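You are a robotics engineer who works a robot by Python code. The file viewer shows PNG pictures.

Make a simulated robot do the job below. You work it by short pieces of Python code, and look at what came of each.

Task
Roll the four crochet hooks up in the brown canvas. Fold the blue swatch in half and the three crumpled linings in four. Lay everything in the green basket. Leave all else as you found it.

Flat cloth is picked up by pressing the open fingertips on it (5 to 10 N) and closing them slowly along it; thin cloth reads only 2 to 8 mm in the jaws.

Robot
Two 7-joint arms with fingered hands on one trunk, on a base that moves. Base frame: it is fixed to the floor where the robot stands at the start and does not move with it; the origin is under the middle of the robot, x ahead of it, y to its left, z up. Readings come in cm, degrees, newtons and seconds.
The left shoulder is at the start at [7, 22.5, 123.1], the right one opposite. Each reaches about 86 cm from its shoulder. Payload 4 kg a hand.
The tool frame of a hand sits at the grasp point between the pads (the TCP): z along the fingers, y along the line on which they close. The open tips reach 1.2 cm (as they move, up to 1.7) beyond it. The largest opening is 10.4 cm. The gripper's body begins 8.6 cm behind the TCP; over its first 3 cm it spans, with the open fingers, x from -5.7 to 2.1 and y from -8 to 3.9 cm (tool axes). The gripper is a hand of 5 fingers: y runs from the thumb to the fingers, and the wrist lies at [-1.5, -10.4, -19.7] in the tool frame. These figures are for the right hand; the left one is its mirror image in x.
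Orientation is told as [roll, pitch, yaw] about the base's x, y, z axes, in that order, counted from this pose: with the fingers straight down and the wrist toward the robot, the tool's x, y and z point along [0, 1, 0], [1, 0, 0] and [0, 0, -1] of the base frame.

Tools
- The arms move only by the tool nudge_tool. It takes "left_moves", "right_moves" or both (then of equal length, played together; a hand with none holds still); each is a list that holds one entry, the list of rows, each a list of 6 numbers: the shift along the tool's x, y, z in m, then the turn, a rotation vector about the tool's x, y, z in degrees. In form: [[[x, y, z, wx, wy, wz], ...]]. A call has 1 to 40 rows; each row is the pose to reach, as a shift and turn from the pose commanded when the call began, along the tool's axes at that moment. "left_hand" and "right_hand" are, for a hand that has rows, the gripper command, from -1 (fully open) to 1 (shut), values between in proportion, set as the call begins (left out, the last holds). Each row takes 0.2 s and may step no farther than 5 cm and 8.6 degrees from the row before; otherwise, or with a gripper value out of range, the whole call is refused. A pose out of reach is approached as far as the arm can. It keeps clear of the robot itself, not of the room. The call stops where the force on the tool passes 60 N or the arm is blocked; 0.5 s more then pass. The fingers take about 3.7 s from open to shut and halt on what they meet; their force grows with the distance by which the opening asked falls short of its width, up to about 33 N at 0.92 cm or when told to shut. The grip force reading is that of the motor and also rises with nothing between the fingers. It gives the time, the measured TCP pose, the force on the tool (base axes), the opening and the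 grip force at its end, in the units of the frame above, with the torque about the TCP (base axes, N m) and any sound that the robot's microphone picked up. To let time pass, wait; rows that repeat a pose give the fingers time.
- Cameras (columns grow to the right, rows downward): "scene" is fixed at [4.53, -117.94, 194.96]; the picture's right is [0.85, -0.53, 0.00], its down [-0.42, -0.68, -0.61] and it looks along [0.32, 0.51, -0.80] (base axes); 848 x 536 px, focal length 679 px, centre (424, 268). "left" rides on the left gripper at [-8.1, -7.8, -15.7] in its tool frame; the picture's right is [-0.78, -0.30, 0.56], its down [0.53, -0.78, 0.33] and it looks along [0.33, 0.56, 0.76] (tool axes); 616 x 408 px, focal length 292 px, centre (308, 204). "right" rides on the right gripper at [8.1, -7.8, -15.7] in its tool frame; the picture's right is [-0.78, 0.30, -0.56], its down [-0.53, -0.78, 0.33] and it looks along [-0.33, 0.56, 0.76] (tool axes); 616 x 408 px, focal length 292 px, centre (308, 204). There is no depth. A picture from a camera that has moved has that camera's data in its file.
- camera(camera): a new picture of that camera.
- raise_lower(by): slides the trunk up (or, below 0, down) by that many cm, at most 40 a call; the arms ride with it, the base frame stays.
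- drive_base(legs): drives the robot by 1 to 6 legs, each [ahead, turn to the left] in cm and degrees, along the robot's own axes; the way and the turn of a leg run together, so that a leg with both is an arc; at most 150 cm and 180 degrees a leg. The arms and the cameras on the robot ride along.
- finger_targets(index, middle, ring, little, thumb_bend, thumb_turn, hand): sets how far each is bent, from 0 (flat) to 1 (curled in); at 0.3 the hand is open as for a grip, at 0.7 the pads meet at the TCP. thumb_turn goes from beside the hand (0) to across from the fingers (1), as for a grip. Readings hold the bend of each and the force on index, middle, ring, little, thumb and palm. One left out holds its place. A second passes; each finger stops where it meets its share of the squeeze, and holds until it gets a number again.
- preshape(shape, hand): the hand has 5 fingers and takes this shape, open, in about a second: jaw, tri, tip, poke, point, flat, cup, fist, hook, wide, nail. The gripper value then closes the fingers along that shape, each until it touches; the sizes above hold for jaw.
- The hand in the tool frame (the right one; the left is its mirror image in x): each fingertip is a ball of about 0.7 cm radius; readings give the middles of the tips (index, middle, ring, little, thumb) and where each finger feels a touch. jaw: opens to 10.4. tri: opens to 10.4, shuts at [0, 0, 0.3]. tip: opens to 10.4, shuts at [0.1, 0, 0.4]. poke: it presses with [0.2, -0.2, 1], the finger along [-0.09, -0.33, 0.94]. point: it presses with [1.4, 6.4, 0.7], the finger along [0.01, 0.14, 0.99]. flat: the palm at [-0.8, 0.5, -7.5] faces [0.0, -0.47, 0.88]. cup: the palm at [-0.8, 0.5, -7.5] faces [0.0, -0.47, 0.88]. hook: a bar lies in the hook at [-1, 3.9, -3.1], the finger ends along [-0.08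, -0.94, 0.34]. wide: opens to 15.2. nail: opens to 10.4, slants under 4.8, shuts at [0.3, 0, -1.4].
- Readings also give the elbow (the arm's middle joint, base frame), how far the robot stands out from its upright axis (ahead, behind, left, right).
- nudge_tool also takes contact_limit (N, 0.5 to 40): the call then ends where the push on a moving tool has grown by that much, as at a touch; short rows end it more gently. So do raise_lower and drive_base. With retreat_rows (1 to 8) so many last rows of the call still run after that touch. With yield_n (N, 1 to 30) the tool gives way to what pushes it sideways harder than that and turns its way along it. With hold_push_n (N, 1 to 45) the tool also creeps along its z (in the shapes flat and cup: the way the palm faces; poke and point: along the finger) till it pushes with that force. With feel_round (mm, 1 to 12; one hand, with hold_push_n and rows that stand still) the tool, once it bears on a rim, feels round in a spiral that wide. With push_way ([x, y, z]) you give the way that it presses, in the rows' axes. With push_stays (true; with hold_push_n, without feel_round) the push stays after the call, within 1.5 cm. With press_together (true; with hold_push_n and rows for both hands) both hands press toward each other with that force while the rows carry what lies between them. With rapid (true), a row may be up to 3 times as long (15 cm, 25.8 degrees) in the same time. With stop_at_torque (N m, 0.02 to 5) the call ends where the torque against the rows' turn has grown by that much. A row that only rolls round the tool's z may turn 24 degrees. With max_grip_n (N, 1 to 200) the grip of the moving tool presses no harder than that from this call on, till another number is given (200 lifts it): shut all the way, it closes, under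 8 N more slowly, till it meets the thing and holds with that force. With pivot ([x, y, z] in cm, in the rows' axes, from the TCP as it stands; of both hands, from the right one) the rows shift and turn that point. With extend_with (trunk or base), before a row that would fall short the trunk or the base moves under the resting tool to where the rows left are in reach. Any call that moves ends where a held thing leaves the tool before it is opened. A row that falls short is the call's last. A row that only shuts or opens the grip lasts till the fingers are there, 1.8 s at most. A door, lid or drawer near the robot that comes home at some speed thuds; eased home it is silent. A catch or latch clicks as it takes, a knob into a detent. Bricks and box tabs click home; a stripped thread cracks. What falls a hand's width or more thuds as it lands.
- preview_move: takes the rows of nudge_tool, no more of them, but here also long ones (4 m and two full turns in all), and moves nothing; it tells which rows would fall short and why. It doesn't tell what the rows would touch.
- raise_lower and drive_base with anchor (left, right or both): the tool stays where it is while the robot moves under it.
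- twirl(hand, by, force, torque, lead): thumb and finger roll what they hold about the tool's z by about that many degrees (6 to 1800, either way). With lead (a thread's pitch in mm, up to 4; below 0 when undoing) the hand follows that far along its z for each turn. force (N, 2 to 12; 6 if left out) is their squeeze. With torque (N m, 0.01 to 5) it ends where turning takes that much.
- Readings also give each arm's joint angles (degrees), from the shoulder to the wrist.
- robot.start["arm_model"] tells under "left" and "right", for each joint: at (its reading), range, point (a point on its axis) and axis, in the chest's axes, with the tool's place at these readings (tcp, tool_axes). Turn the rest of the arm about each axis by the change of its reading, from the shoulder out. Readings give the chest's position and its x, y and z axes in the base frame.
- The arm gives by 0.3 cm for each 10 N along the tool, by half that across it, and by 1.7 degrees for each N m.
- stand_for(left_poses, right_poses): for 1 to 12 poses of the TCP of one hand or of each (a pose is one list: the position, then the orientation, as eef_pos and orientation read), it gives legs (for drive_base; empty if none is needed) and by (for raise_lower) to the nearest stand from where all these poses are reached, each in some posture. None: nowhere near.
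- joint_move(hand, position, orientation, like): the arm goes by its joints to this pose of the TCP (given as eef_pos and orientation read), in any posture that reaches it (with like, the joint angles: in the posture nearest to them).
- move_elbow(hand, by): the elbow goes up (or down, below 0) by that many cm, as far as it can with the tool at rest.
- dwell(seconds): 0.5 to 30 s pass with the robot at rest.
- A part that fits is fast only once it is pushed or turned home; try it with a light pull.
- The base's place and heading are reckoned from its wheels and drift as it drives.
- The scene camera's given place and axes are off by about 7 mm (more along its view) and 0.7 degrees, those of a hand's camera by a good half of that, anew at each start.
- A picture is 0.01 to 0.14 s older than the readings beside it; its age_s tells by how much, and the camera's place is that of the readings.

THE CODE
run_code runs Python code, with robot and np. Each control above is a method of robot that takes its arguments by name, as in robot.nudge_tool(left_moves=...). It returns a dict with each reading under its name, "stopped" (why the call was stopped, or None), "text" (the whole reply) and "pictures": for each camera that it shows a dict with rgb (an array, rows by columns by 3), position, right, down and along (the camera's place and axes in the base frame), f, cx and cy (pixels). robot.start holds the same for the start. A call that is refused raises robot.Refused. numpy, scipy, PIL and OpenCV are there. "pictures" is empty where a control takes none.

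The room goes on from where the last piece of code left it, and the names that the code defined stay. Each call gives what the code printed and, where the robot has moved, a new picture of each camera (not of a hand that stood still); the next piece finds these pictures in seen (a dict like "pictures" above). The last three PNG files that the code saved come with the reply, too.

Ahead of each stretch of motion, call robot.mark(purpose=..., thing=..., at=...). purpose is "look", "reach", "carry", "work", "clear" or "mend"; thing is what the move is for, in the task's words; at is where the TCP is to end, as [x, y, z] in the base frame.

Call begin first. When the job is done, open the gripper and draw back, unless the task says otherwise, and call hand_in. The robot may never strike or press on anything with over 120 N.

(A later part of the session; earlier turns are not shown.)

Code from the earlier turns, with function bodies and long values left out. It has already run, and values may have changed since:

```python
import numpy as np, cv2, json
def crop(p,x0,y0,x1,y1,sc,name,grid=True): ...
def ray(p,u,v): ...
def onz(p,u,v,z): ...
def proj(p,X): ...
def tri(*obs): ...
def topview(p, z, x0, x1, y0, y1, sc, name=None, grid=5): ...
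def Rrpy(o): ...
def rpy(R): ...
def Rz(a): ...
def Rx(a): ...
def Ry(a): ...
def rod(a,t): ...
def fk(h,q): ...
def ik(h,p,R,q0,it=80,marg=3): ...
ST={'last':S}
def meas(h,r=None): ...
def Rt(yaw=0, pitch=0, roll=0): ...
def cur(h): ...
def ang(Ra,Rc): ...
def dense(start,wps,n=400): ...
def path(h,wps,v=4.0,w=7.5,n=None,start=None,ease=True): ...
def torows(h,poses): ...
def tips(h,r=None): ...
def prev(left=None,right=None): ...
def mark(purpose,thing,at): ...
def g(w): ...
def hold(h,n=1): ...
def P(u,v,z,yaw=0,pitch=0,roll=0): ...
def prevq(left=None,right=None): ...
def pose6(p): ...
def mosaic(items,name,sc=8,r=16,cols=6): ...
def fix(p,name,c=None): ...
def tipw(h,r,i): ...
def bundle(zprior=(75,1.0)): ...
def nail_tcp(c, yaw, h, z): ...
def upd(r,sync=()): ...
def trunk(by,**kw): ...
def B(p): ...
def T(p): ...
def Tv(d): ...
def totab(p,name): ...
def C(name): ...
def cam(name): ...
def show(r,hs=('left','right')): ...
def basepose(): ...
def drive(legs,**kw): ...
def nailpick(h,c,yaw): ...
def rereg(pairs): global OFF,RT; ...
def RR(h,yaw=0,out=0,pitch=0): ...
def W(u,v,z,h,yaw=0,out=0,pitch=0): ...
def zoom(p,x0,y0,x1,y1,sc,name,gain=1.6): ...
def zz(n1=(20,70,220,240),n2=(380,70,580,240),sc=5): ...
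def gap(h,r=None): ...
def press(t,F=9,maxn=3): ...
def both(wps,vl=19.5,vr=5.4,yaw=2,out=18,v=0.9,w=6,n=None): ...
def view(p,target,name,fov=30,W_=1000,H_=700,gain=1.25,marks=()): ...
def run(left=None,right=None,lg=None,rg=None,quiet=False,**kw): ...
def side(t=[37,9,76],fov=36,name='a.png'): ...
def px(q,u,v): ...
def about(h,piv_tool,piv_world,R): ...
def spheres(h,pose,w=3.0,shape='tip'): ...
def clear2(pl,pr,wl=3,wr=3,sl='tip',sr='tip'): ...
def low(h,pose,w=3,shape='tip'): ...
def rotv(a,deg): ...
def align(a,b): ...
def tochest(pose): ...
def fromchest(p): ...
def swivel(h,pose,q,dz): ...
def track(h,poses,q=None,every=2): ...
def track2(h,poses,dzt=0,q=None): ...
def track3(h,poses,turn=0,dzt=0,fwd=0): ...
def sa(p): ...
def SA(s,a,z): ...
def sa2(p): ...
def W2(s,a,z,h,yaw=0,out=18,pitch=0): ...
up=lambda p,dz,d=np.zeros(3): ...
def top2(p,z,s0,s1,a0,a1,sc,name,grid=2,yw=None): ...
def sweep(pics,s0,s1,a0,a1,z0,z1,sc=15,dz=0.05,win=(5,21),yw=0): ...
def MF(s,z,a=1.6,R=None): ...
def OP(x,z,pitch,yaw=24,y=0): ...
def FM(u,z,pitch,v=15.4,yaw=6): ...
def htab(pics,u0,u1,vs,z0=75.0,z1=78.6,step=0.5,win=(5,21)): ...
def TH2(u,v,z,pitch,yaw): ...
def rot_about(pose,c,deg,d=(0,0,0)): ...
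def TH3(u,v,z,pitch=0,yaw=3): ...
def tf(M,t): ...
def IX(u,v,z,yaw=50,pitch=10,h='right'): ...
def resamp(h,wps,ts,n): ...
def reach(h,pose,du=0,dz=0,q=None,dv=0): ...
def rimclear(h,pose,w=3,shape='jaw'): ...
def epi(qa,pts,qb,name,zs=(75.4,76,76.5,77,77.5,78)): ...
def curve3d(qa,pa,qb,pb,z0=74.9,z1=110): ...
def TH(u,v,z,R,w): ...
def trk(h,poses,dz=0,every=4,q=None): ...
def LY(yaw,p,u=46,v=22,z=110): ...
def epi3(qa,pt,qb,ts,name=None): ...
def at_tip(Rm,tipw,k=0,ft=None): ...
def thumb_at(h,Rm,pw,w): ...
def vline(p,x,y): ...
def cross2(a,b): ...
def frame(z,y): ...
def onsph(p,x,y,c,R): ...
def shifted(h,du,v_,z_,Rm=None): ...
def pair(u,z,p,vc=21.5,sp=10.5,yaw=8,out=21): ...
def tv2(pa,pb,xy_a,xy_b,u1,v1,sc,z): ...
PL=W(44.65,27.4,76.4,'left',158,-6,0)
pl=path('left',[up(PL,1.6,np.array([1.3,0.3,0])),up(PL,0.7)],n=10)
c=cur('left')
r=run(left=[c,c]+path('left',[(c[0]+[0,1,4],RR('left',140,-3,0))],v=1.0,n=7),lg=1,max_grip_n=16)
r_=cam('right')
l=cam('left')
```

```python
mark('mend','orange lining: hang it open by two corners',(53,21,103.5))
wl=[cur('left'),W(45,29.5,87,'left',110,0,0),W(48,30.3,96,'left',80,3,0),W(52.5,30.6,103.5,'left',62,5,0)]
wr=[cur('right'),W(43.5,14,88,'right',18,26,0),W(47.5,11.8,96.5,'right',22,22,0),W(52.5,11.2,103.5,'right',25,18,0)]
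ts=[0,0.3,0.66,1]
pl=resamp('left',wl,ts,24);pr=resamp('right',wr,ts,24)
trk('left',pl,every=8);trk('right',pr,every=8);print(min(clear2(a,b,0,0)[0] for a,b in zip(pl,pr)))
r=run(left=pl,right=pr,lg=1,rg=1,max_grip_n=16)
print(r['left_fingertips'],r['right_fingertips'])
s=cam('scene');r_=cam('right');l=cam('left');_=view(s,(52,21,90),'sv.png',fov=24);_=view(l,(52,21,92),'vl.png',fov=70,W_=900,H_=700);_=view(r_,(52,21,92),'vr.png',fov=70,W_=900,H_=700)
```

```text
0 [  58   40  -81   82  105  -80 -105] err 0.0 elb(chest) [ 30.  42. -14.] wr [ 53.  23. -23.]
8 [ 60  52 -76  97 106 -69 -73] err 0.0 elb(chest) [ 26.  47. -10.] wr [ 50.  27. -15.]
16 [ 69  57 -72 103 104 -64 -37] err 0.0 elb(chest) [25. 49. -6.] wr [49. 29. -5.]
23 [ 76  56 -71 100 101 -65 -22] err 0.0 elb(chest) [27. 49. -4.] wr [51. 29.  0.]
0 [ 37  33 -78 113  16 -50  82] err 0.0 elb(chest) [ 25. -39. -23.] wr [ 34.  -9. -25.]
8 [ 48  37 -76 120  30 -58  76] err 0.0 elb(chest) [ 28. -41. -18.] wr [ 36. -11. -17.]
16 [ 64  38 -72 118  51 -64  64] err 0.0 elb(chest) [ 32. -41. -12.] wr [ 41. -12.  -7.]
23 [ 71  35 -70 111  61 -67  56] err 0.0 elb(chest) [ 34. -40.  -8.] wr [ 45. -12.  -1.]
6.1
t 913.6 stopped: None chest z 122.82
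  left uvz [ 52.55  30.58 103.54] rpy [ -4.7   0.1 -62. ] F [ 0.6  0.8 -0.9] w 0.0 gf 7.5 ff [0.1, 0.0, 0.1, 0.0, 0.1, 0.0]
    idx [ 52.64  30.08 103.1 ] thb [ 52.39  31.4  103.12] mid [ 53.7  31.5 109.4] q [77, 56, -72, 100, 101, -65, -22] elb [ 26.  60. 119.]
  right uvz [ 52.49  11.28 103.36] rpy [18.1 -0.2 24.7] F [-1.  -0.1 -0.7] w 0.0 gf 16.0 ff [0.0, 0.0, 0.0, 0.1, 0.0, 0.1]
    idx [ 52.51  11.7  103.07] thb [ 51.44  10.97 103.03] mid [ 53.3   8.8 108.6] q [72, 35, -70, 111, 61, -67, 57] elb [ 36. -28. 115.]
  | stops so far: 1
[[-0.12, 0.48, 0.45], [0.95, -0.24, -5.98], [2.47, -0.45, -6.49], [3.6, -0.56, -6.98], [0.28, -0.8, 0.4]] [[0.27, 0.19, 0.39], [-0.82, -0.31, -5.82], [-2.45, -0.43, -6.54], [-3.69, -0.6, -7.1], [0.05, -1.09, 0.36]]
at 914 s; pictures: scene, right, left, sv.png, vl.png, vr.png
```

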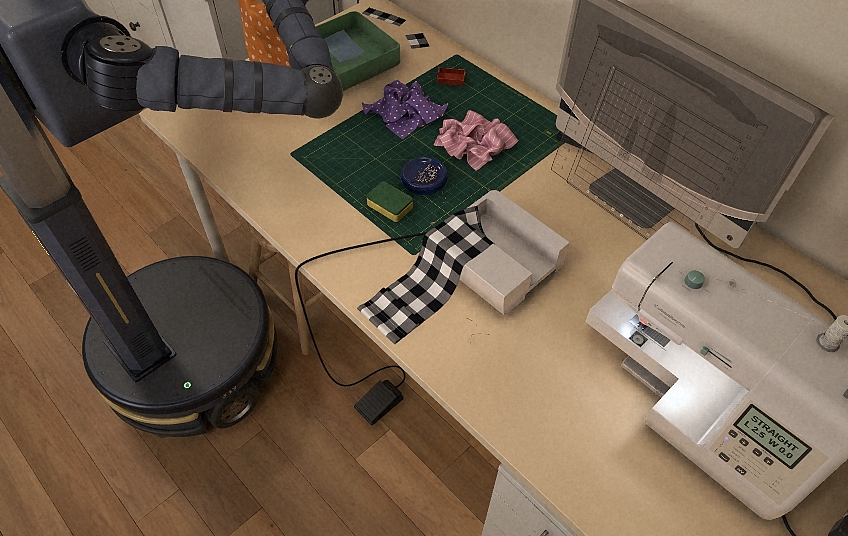

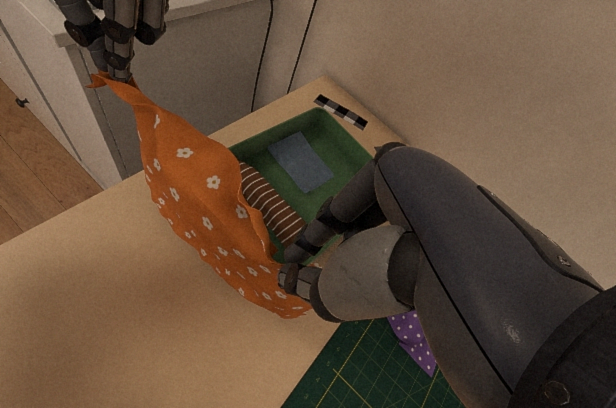

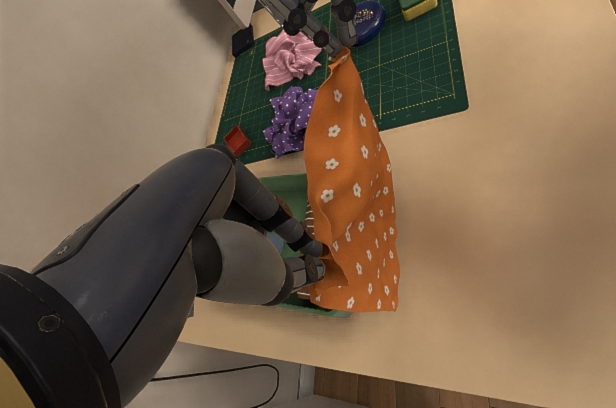

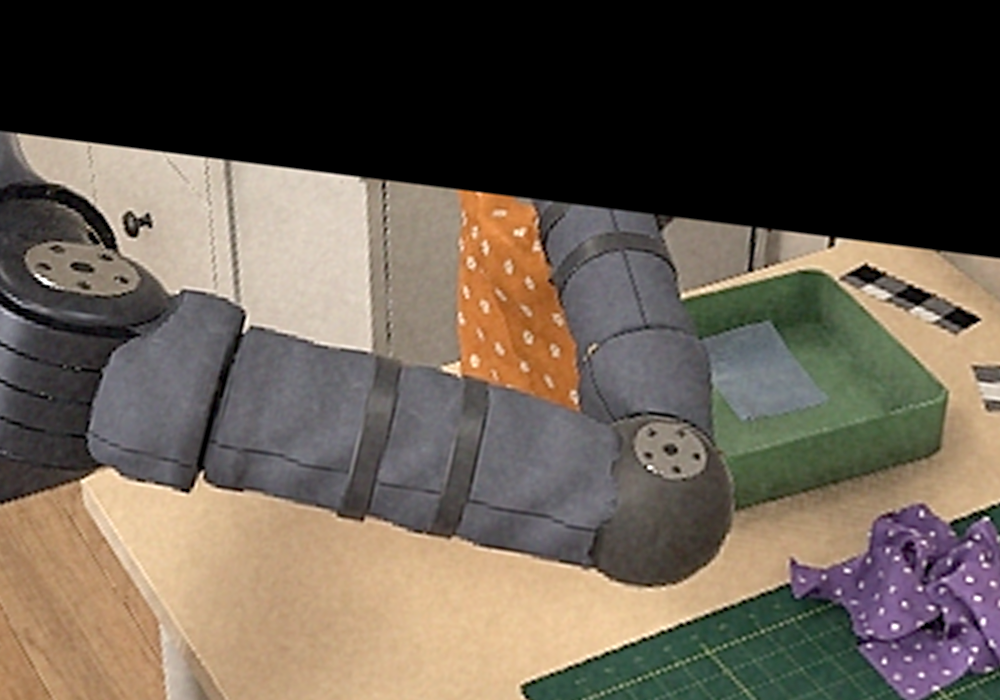

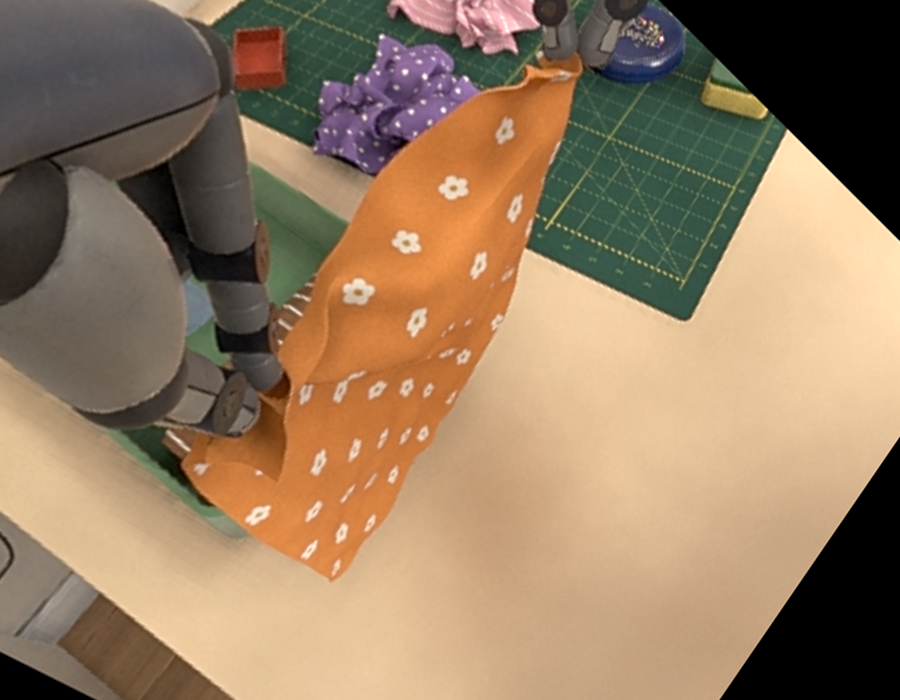

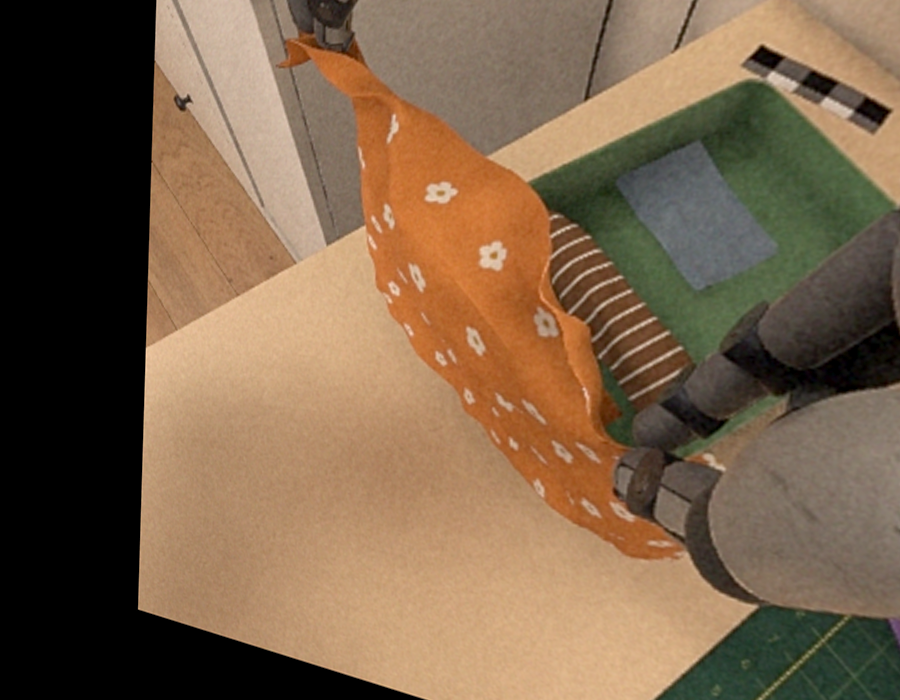

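```python
mark('mend','orange lining: lay it flat',(29.5,21,77.3))
K=[(52,99.5),(45.5,91.5),(38,83.5),(32,78.8),(29.5,77.4)];ts=[0,0.14,0.42,0.7,0.9,1]
wl=[cur('left')]+[W(u,31.0,z,'left',62,4,0) for u,z in K];wr=[cur('right')]+[W(u,10.8,z,'right',28,14,0) for u,z in K]
pl=resamp('left',wl,ts,30);pr=resamp('right',wr,ts,30)
trk('left',pl,every=10);trk('right',pr,every=10);print(min(clear2(a,b,0,0)[0] for a,b in zip(pl,pr)))
r=run(left=pl,right=pr)
r_=cam('right');l=cam('left');topview(l,75.3,22,60,2,40,22,'tl.png');_=topview(r_,75.3,22,60,2,40,22,'tr.png')
```

```text
0 [ 76  56 -72 101 101 -65 -22] err 0.0 elb(chest) [27. 49. -4.] wr [50. 29. -0.]
10 [ 66  62 -77 109  94 -52 -22] err 0.0 elb(chest) [23. 51. -7.] wr [46. 30. -9.]
20 [ 49  69 -86 120  73 -33 -15] err 0.0 elb(chest) [17. 53. -9.] wr [ 35.  30. -21.]
29 [ 37  72 -89 124  53 -24  -5] err 0.0 elb(chest) [ 14.  53. -10.] wr [ 27.  30. -26.]
0 [ 72  36 -70 111  61 -67  56] err 0.0 elb(chest) [ 34. -40.  -8.] wr [ 45. -12.  -1.]
10 [ 62  38 -77 118  46 -63  59] err 0.0 elb(chest) [ 31. -41. -12.] wr [ 40. -11. -10.]
20 [ 42  39 -86 125  16 -61  71] err 0.0 elb(chest) [ 25. -42. -20.] wr [ 29. -11. -22.]
29 [ 30  39 -91 126  -1 -61  76] err 0.0 elb(chest) [ 21. -42. -23.] wr [ 22. -11. -27.]
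14.3
t 920.7 stopped: None chest z 122.85
  left uvz [29.54 31.07 77.4 ] rpy [ -3.6  -0.1 -62. ] F [1.  0.5 0.3] w 0.0 gf 6.9 ff [0.1, 0.1, 0.0, 0.1, 0.0, 0.1]
    idx [29.63 30.58 76.96] thb [29.39 31.9  76.98] mid [30.6 31.9 83.3] q [36, 72, -87, 124, 52, -24, -5] elb [ 13.  64. 113.]
  right uvz [29.44 10.84 77.29] rpy [13.8 -0.2 28. ] F [ 0.5 -0.3  0.1] w 0.0 gf 16.4 ff [0.0, 0.1, 0.0, 0.0, 0.0, 0.1]
    idx [29.44 11.24 76.98] thb [28.41 10.44 76.95] mid [30.2  8.8 82.7] q [30, 39, -91, 126, -2, -61, 76] elb [ 22. -30. 100.]
  | stops so far: 1
at 921 s; pictures: scene, right, left, tl.png, tr.png
```

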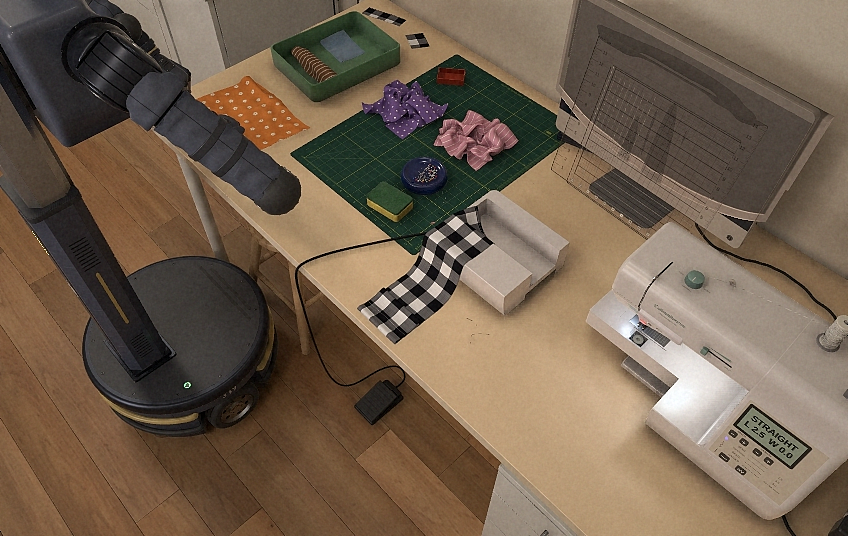

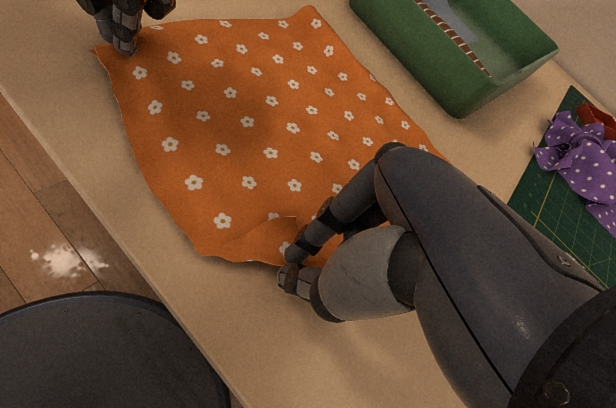

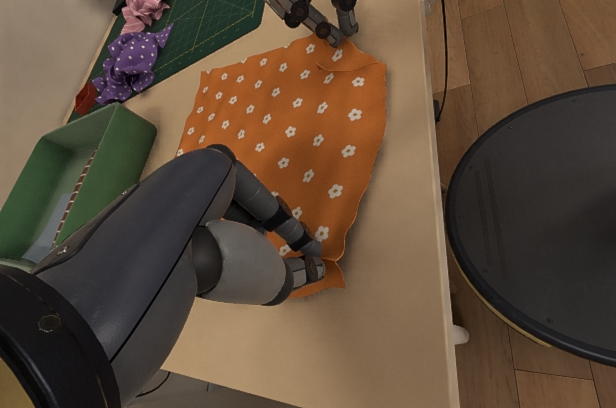

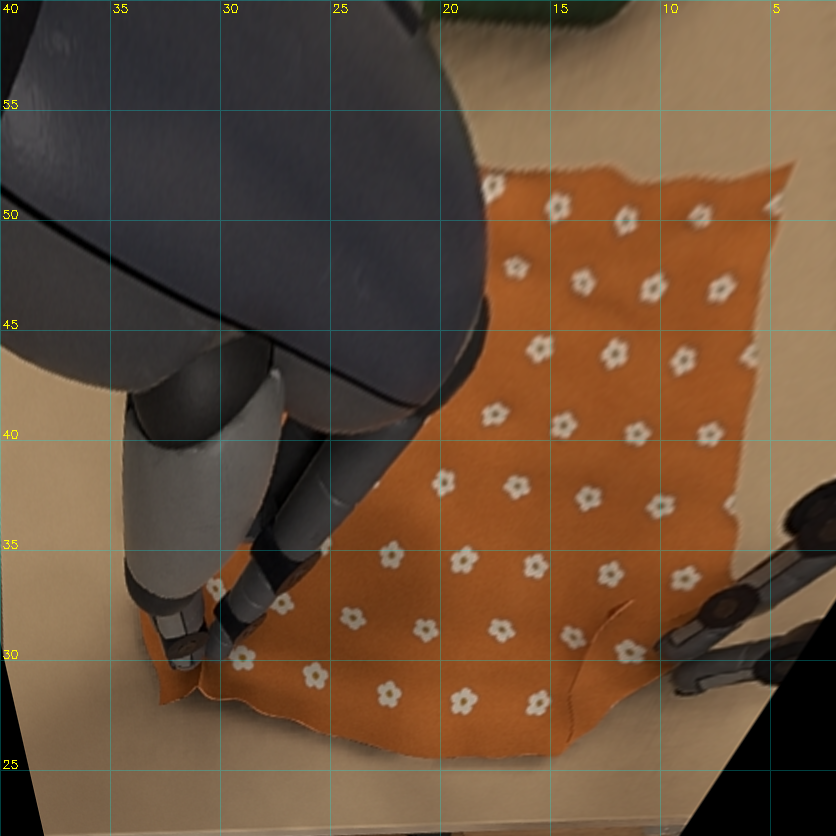

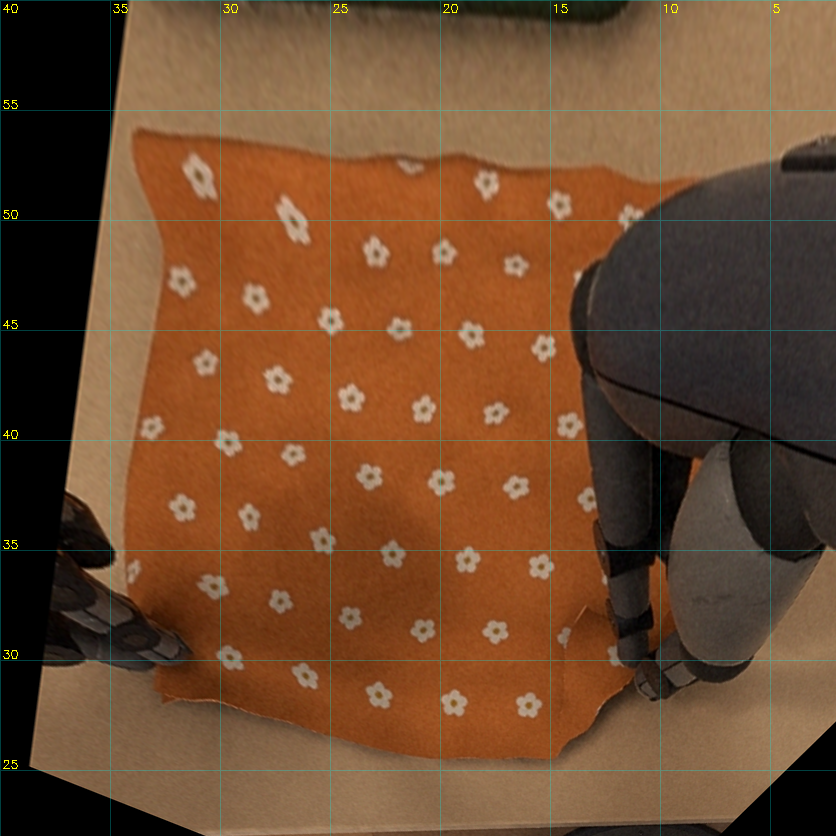

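```python
L=cur('left');Rr=cur('right')
mark('mend','orange lining: let go of the corners',(29,10,81))
r=run(left=hold('left',4)+path('left',[W(29.5,29,82,'left',72,2,0)],v=1.3,n=7),right=hold('right',4)+path('right',[W(30,11,81.5,'right',35,10,0)],v=1.3,n=7),lg=g(3.4),rg=g(3.4))
r_=cam('right');l=cam('left');topview(l,75.3,22,60,2,40,22,'tl.png');_=topview(r_,75.3,22,60,2,40,22,'tr.png')
```

```text
t 924.7 stopped: None chest z 122.87
  left uvz [29.48 29.03 81.91] rpy [ -2.    0.2 -72.1] F [2.  1.6 0.1] w 3.37 gf 0.0 ff [0.1, 0.0, 0.1, 0.1, 0.0, 0.0]
    idx [30.29 26.67 81.49] thb [28.64 31.48 81.64] mid [30.3 29.7 86.6] q [43, 72, -88, 130, 62, -33, -16] elb [ 14.  64. 114.]
  right uvz [29.97 11.08 81.41] rpy [10.  -0.2 34.8] F [-0.  -1.2 -0.5] w 3.59 gf 0.2 ff [0.1, 0.0, 0.0, 0.0, 0.0, 0.1]
    idx [31.88 12.45 80.99] thb [27.88  9.68 81.12] mid [30.6  9.3 86. ] q [37, 38, -92, 131, 7, -66, 69] elb [ 25. -30. 101.]
  | stops so far: 1
at 925 s; pictures: scene, right, left, tl.png, tr.png
```

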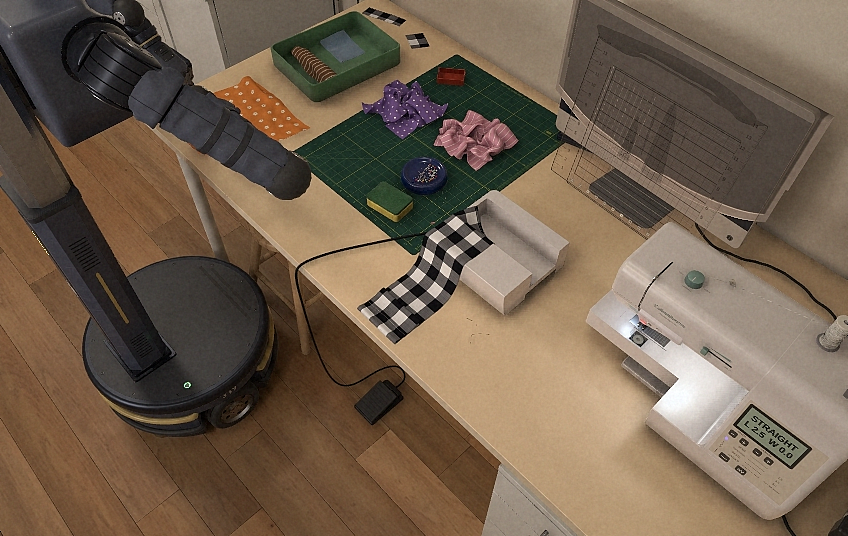

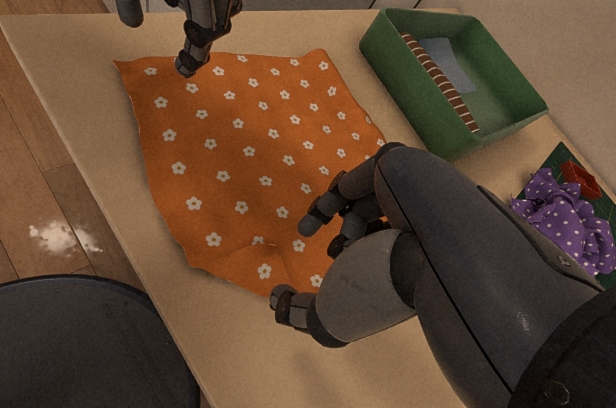

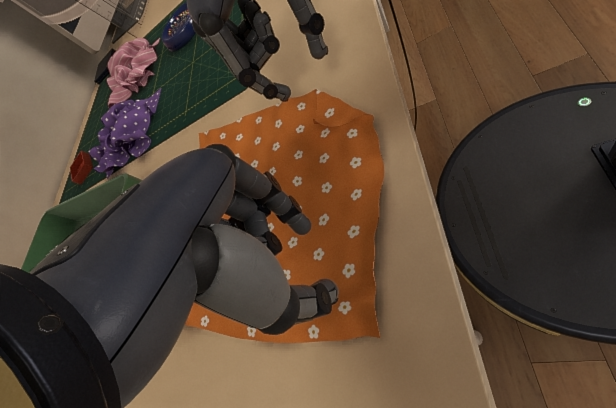

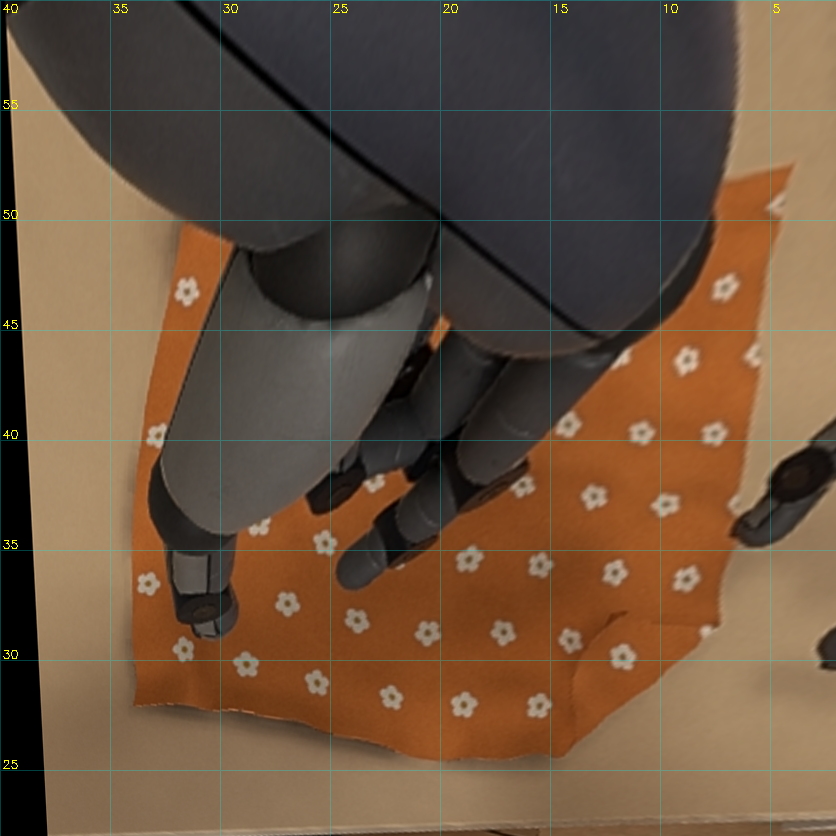

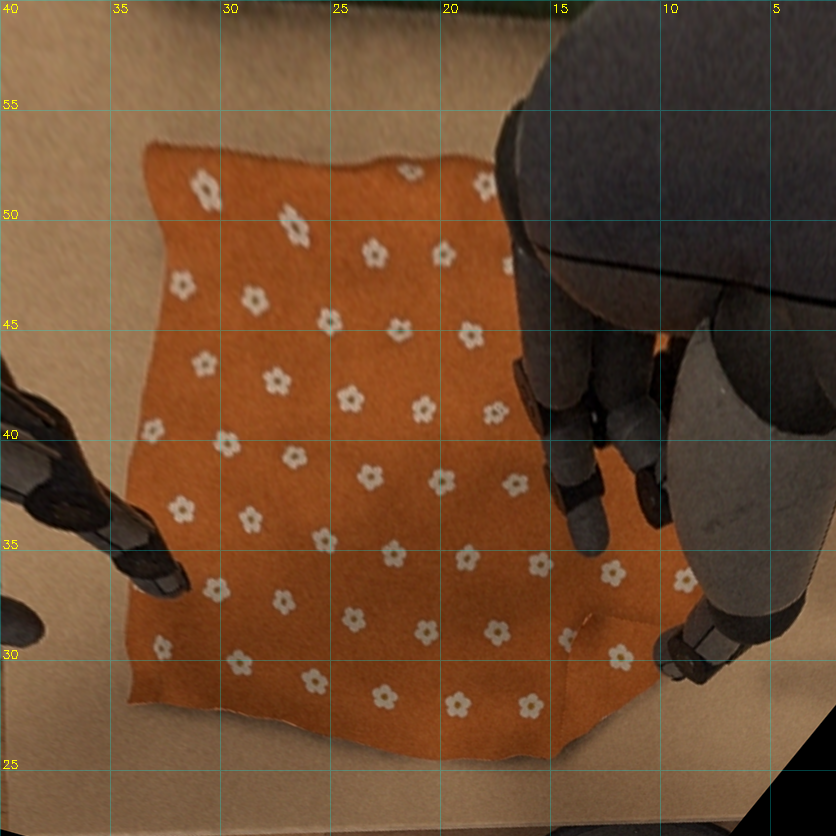

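```python
print(tv2(l,r_,(626,613),(586,614),60,40,22,75.3))
ft=np.array(ST['last']['right_fingertips'])
Rm=RR('right',38,5,14)
wps=[at_tip(Rm,p,0,ft) for p in [(34.3,15.3,78.2),(33.6,14.8,76.1),(31,12.7,76.1),(28.4,10.6,76.2),(25.9,8.4,76.4),(25.3,7.6,79.5)]]
print([ (w[0]+w[1]@ft[4]).round(1) for w in wps]);print([reach('right',w)[:2] for w in wps[1::2]])
HL=W(30,28,84,'left',88,0,0)
pr=path('right',wps,v=1.3,n=22);pl=path('left',[HL],n=10)
print(min(clear2(HL,b,3.4,3.4)[0] for b in pr))
mark('mend','orange lining: flip the dog-ear open',wps[-1][0])
r=run(left=pl,right=pr)
r_=cam('right');l=cam('left');topview(l,75.3,22,60,2,40,22,'tl.png');_=topview(r_,75.3,22,60,2,40,22,'tr.png')
```

```text
(array([31.29, 13.17, 76.91]), [0.03, 0.03])
[array([30.6, 12.3, 79.3]), array([29.9, 11.8, 77.2]), array([27.3,  9.7, 77.2]), array([24.7,  7.6, 77.3]), array([22.2,  5.4, 77.5]), array([21.6,  4.6, 80.6])]
[([43, 31, -92, 116, 28, -60, 61], 0.0), ([38, 40, -95, 126, 19, -61, 64], 0.0), ([37, 46, -95, 137, 17, -64, 66], 0.0)]
8.1
t 929.4 stopped: None chest z 122.88
  left uvz [29.99 27.97 83.94] rpy [  0.1   0.2 -87.9] F [ 0.4 -0.8  0.8] w 3.37 gf 0.2 ff [0.0, 0.1, 0.0, 0.1, 0.1, 0.1]
    idx [30.14 25.48 83.52] thb [29.86 30.55 83.67] mid [30.8 28.4 88.7] q [52, 69, -91, 129, 78, -40, -37] elb [ 17.  64. 115.]
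  right uvz [23.6   6.19 80.29] rpy [13.7 10.9 38.9] F [-0.  -1.6  0.2] w 3.59 gf 0.0 ff [0.0, 0.0, 0.0, 0.0, 0.0, 0.0]
    idx [25.29  7.64 79.43] thb [21.59  4.66 80.49] mid [25.2  4.8 84.8] q [36, 46, -94, 136, 17, -64, 65] elb [ 23. -34. 103.]
  | stops so far: 1
at 929 s; pictures: scene, right, left, tl.png, tr.png
```

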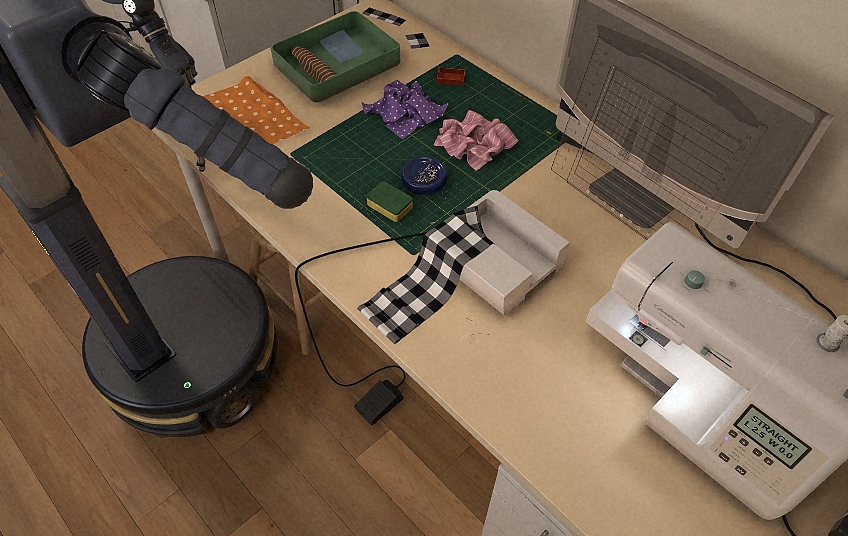

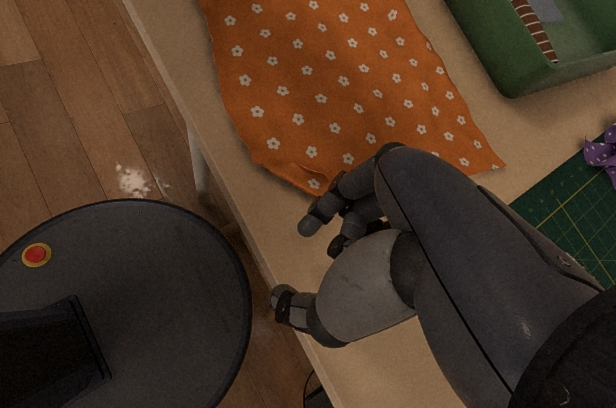

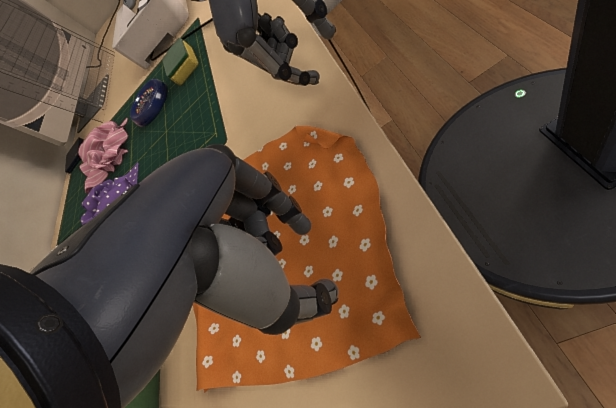

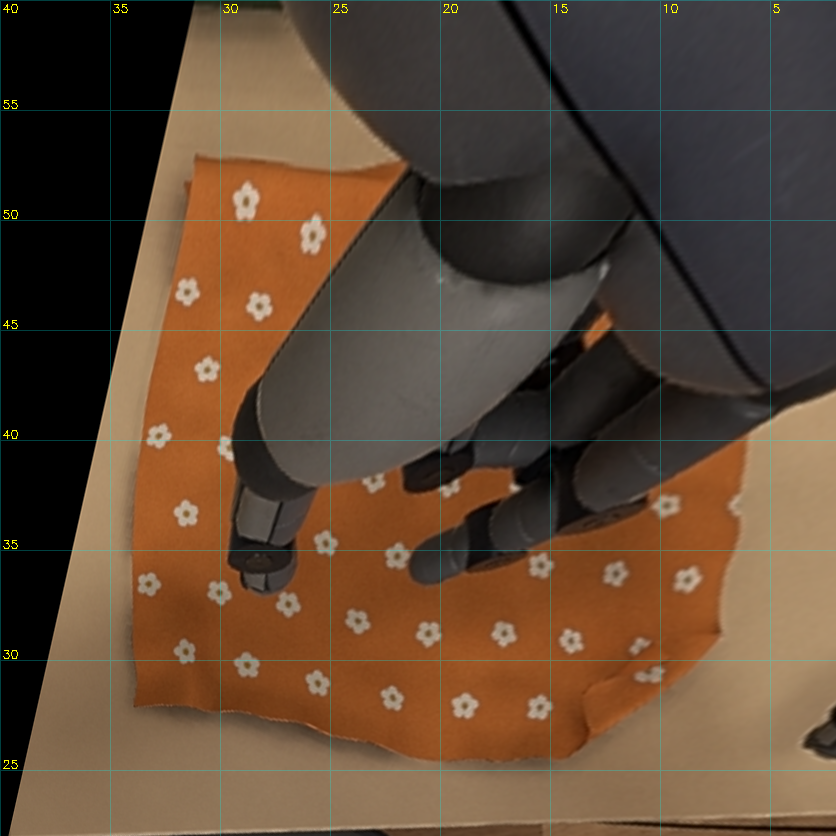

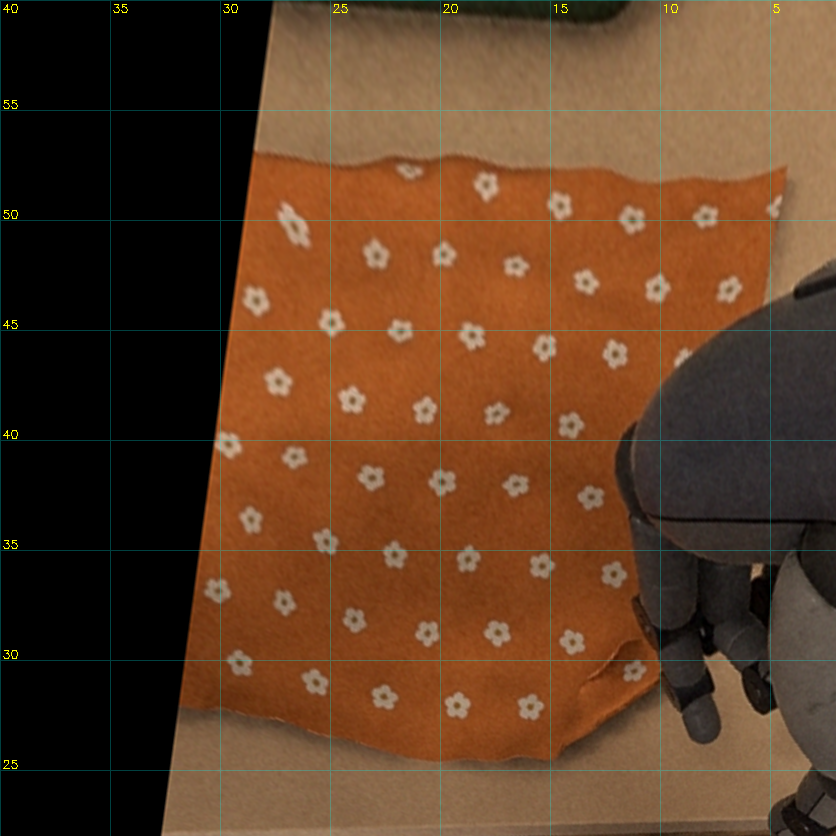

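```python
vl=view(l,(29,11,76),'vl.png',fov=22,W_=900,H_=700);vr=view(r_,(29,11,76),'vr.png',fov=28,W_=900,H_=700);s=cam('scene');_=view(s,(40,19,76),'sv.png',fov=14)
print(l['position'],r_['position'])
```

```text
[21.77281836 35.36995361 99.34450314] [18.33784773  6.44798536 97.79803333]
at 929 s; pictures: vl.png, vr.png, sv.png
```

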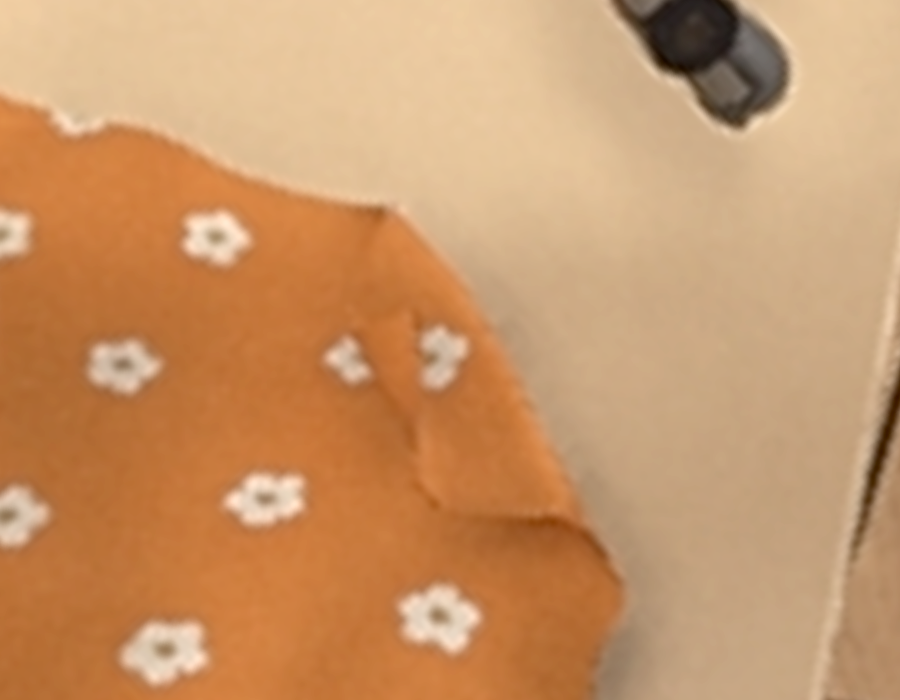

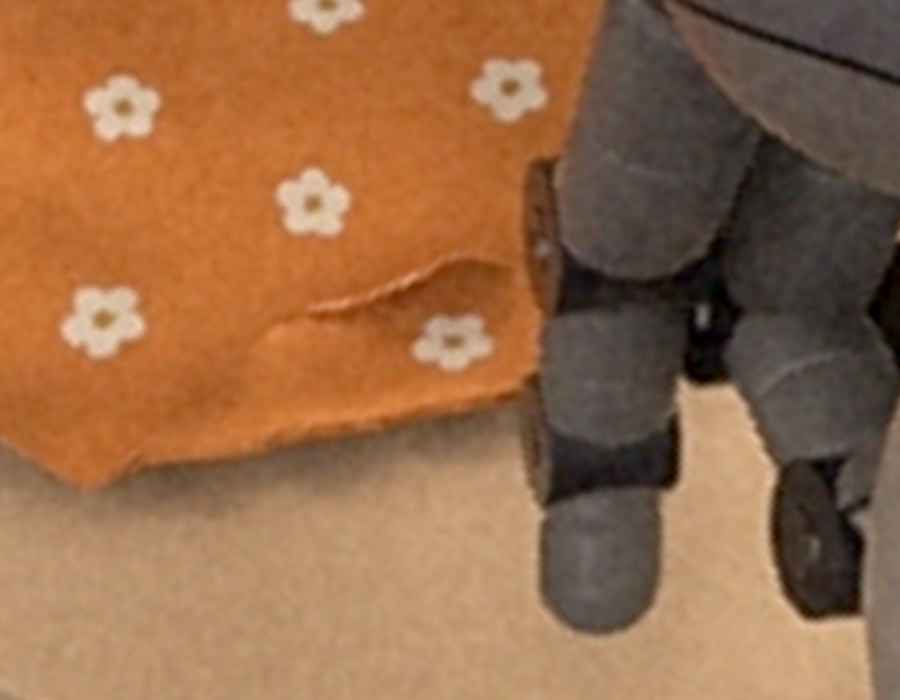

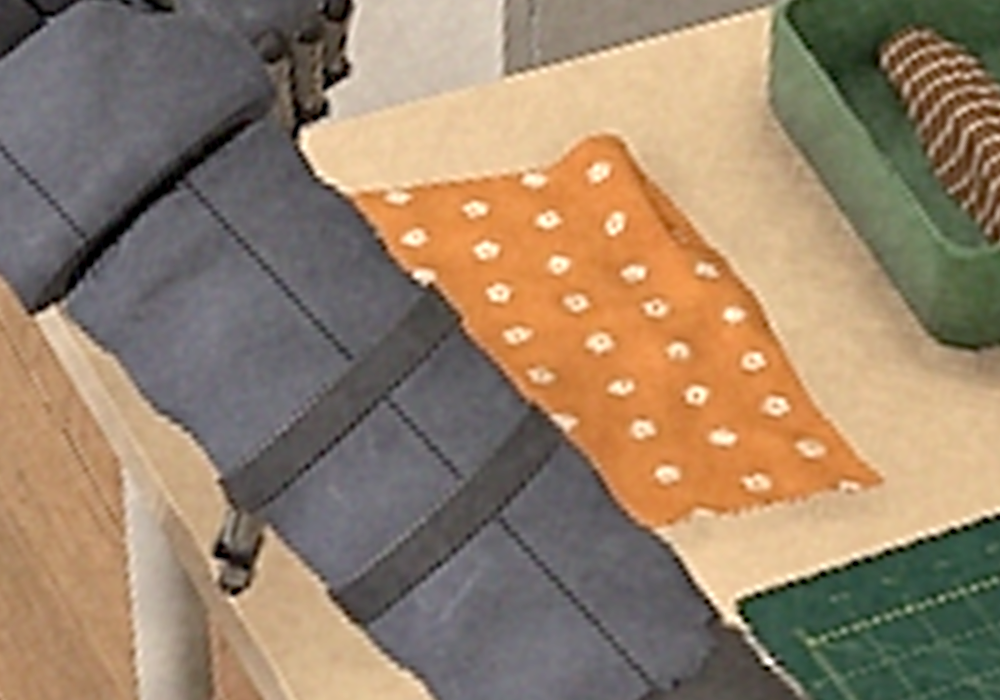

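```python
ft=np.array(ST['last']['right_fingertips'])
Rm=RR('right',38,5,18)
wps=[at_tip(Rm,p,0,ft) for p in [(30,11.5,80.6),(32.6,13.6,78.6),(32.3,13.3,76.15)]]
wps2=[at_tip(Rm,p,0,ft) for p in [(30.5,11.9,76.05),(28.4,10.3,76.05),(26.3,8.7,75.95),(24.6,7.4,75.95)]]
wps3=[at_tip(Rm,p,0,ft) for p in [(24.3,7.0,79.5)]]
print([reach('right',w)[:2] for w in wps2[::3]])
a=path('right',wps,v=1.7,n=11);b=path('right',wps2,n=13,start=a[-1],ease=False);c=path('right',wps3,n=4,start=b[-1])
r=run(right=a+b+[b[-1]]+c)
r_=cam('right');l=cam('left');vl=view(l,(28,10,76),'vl.png',fov=25,W_=900,H_=700)
```

```text
[([42, 37, -92, 121, 30, -59, 61], 0.0), ([35, 46, -95, 130, 19, -58, 64], 0.0)]
t 935.6 stopped: None chest z 122.84
  right uvz [22.58  5.58 80.41] rpy [16.4 14.2 39.5] F [-0.3 -1.  -0.4] w 3.59 gf 0.1 ff [0.1, 0.0, 0.0, 0.1, 0.0, 0.0]
    idx [24.2   7.02 79.42] thb [20.59  4.05 80.76] mid [24.5  4.2 84.8] q [36, 48, -93, 137, 22, -63, 64] elb [ 23. -34. 104.]
  | stops so far: 1
at 936 s; pictures: scene, right, vl.png
```

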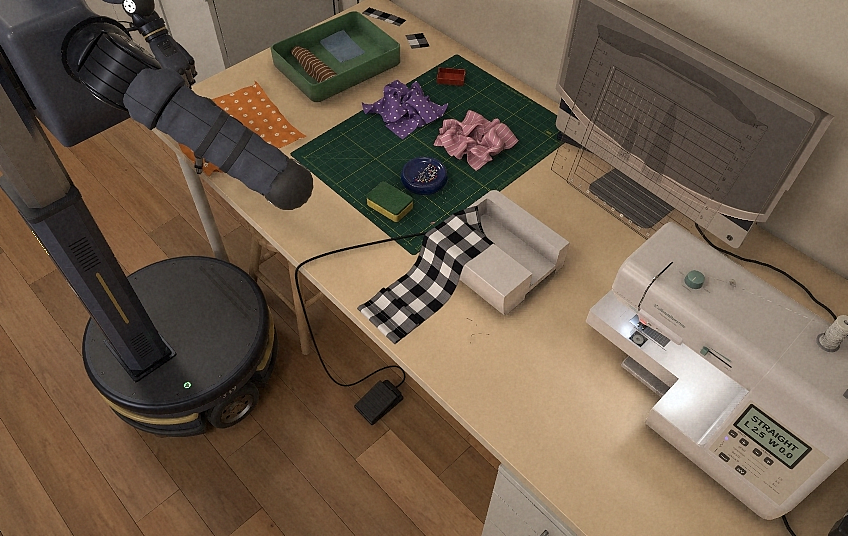

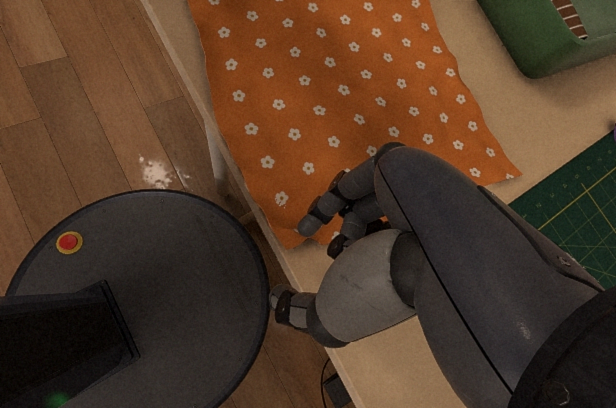

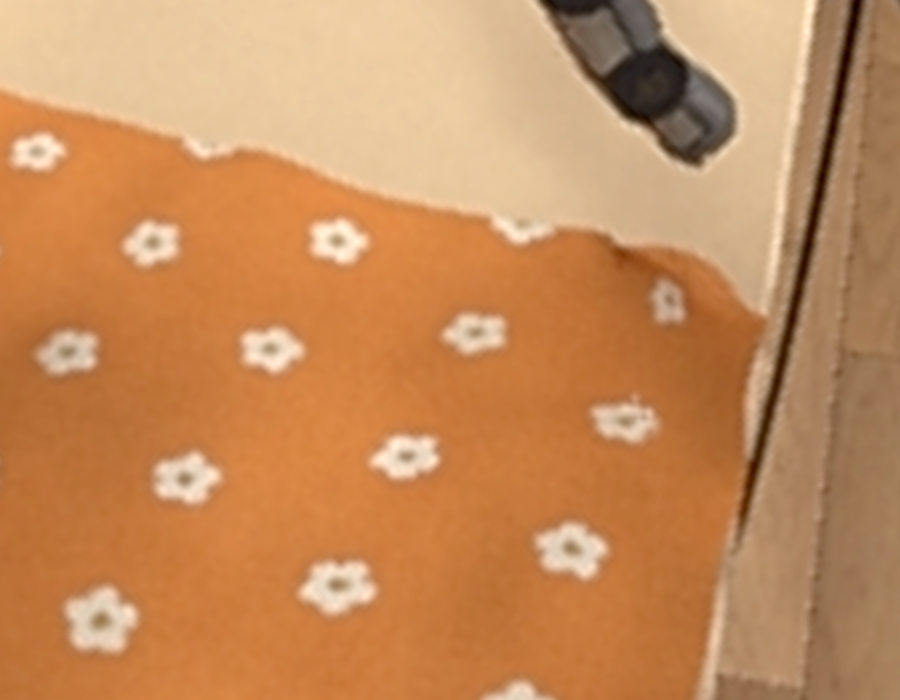

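```python
s=cam('scene')
topview(l,75.3,18,56,0,38,24,'tl.png');topview(r_,75.3,18,56,0,38,24,'tr.png');_=topview(s,75.3,18,56,0,38,24,'ts.png')
```

```text
at 936 s; pictures: tl.png, tr.png, ts.png
```

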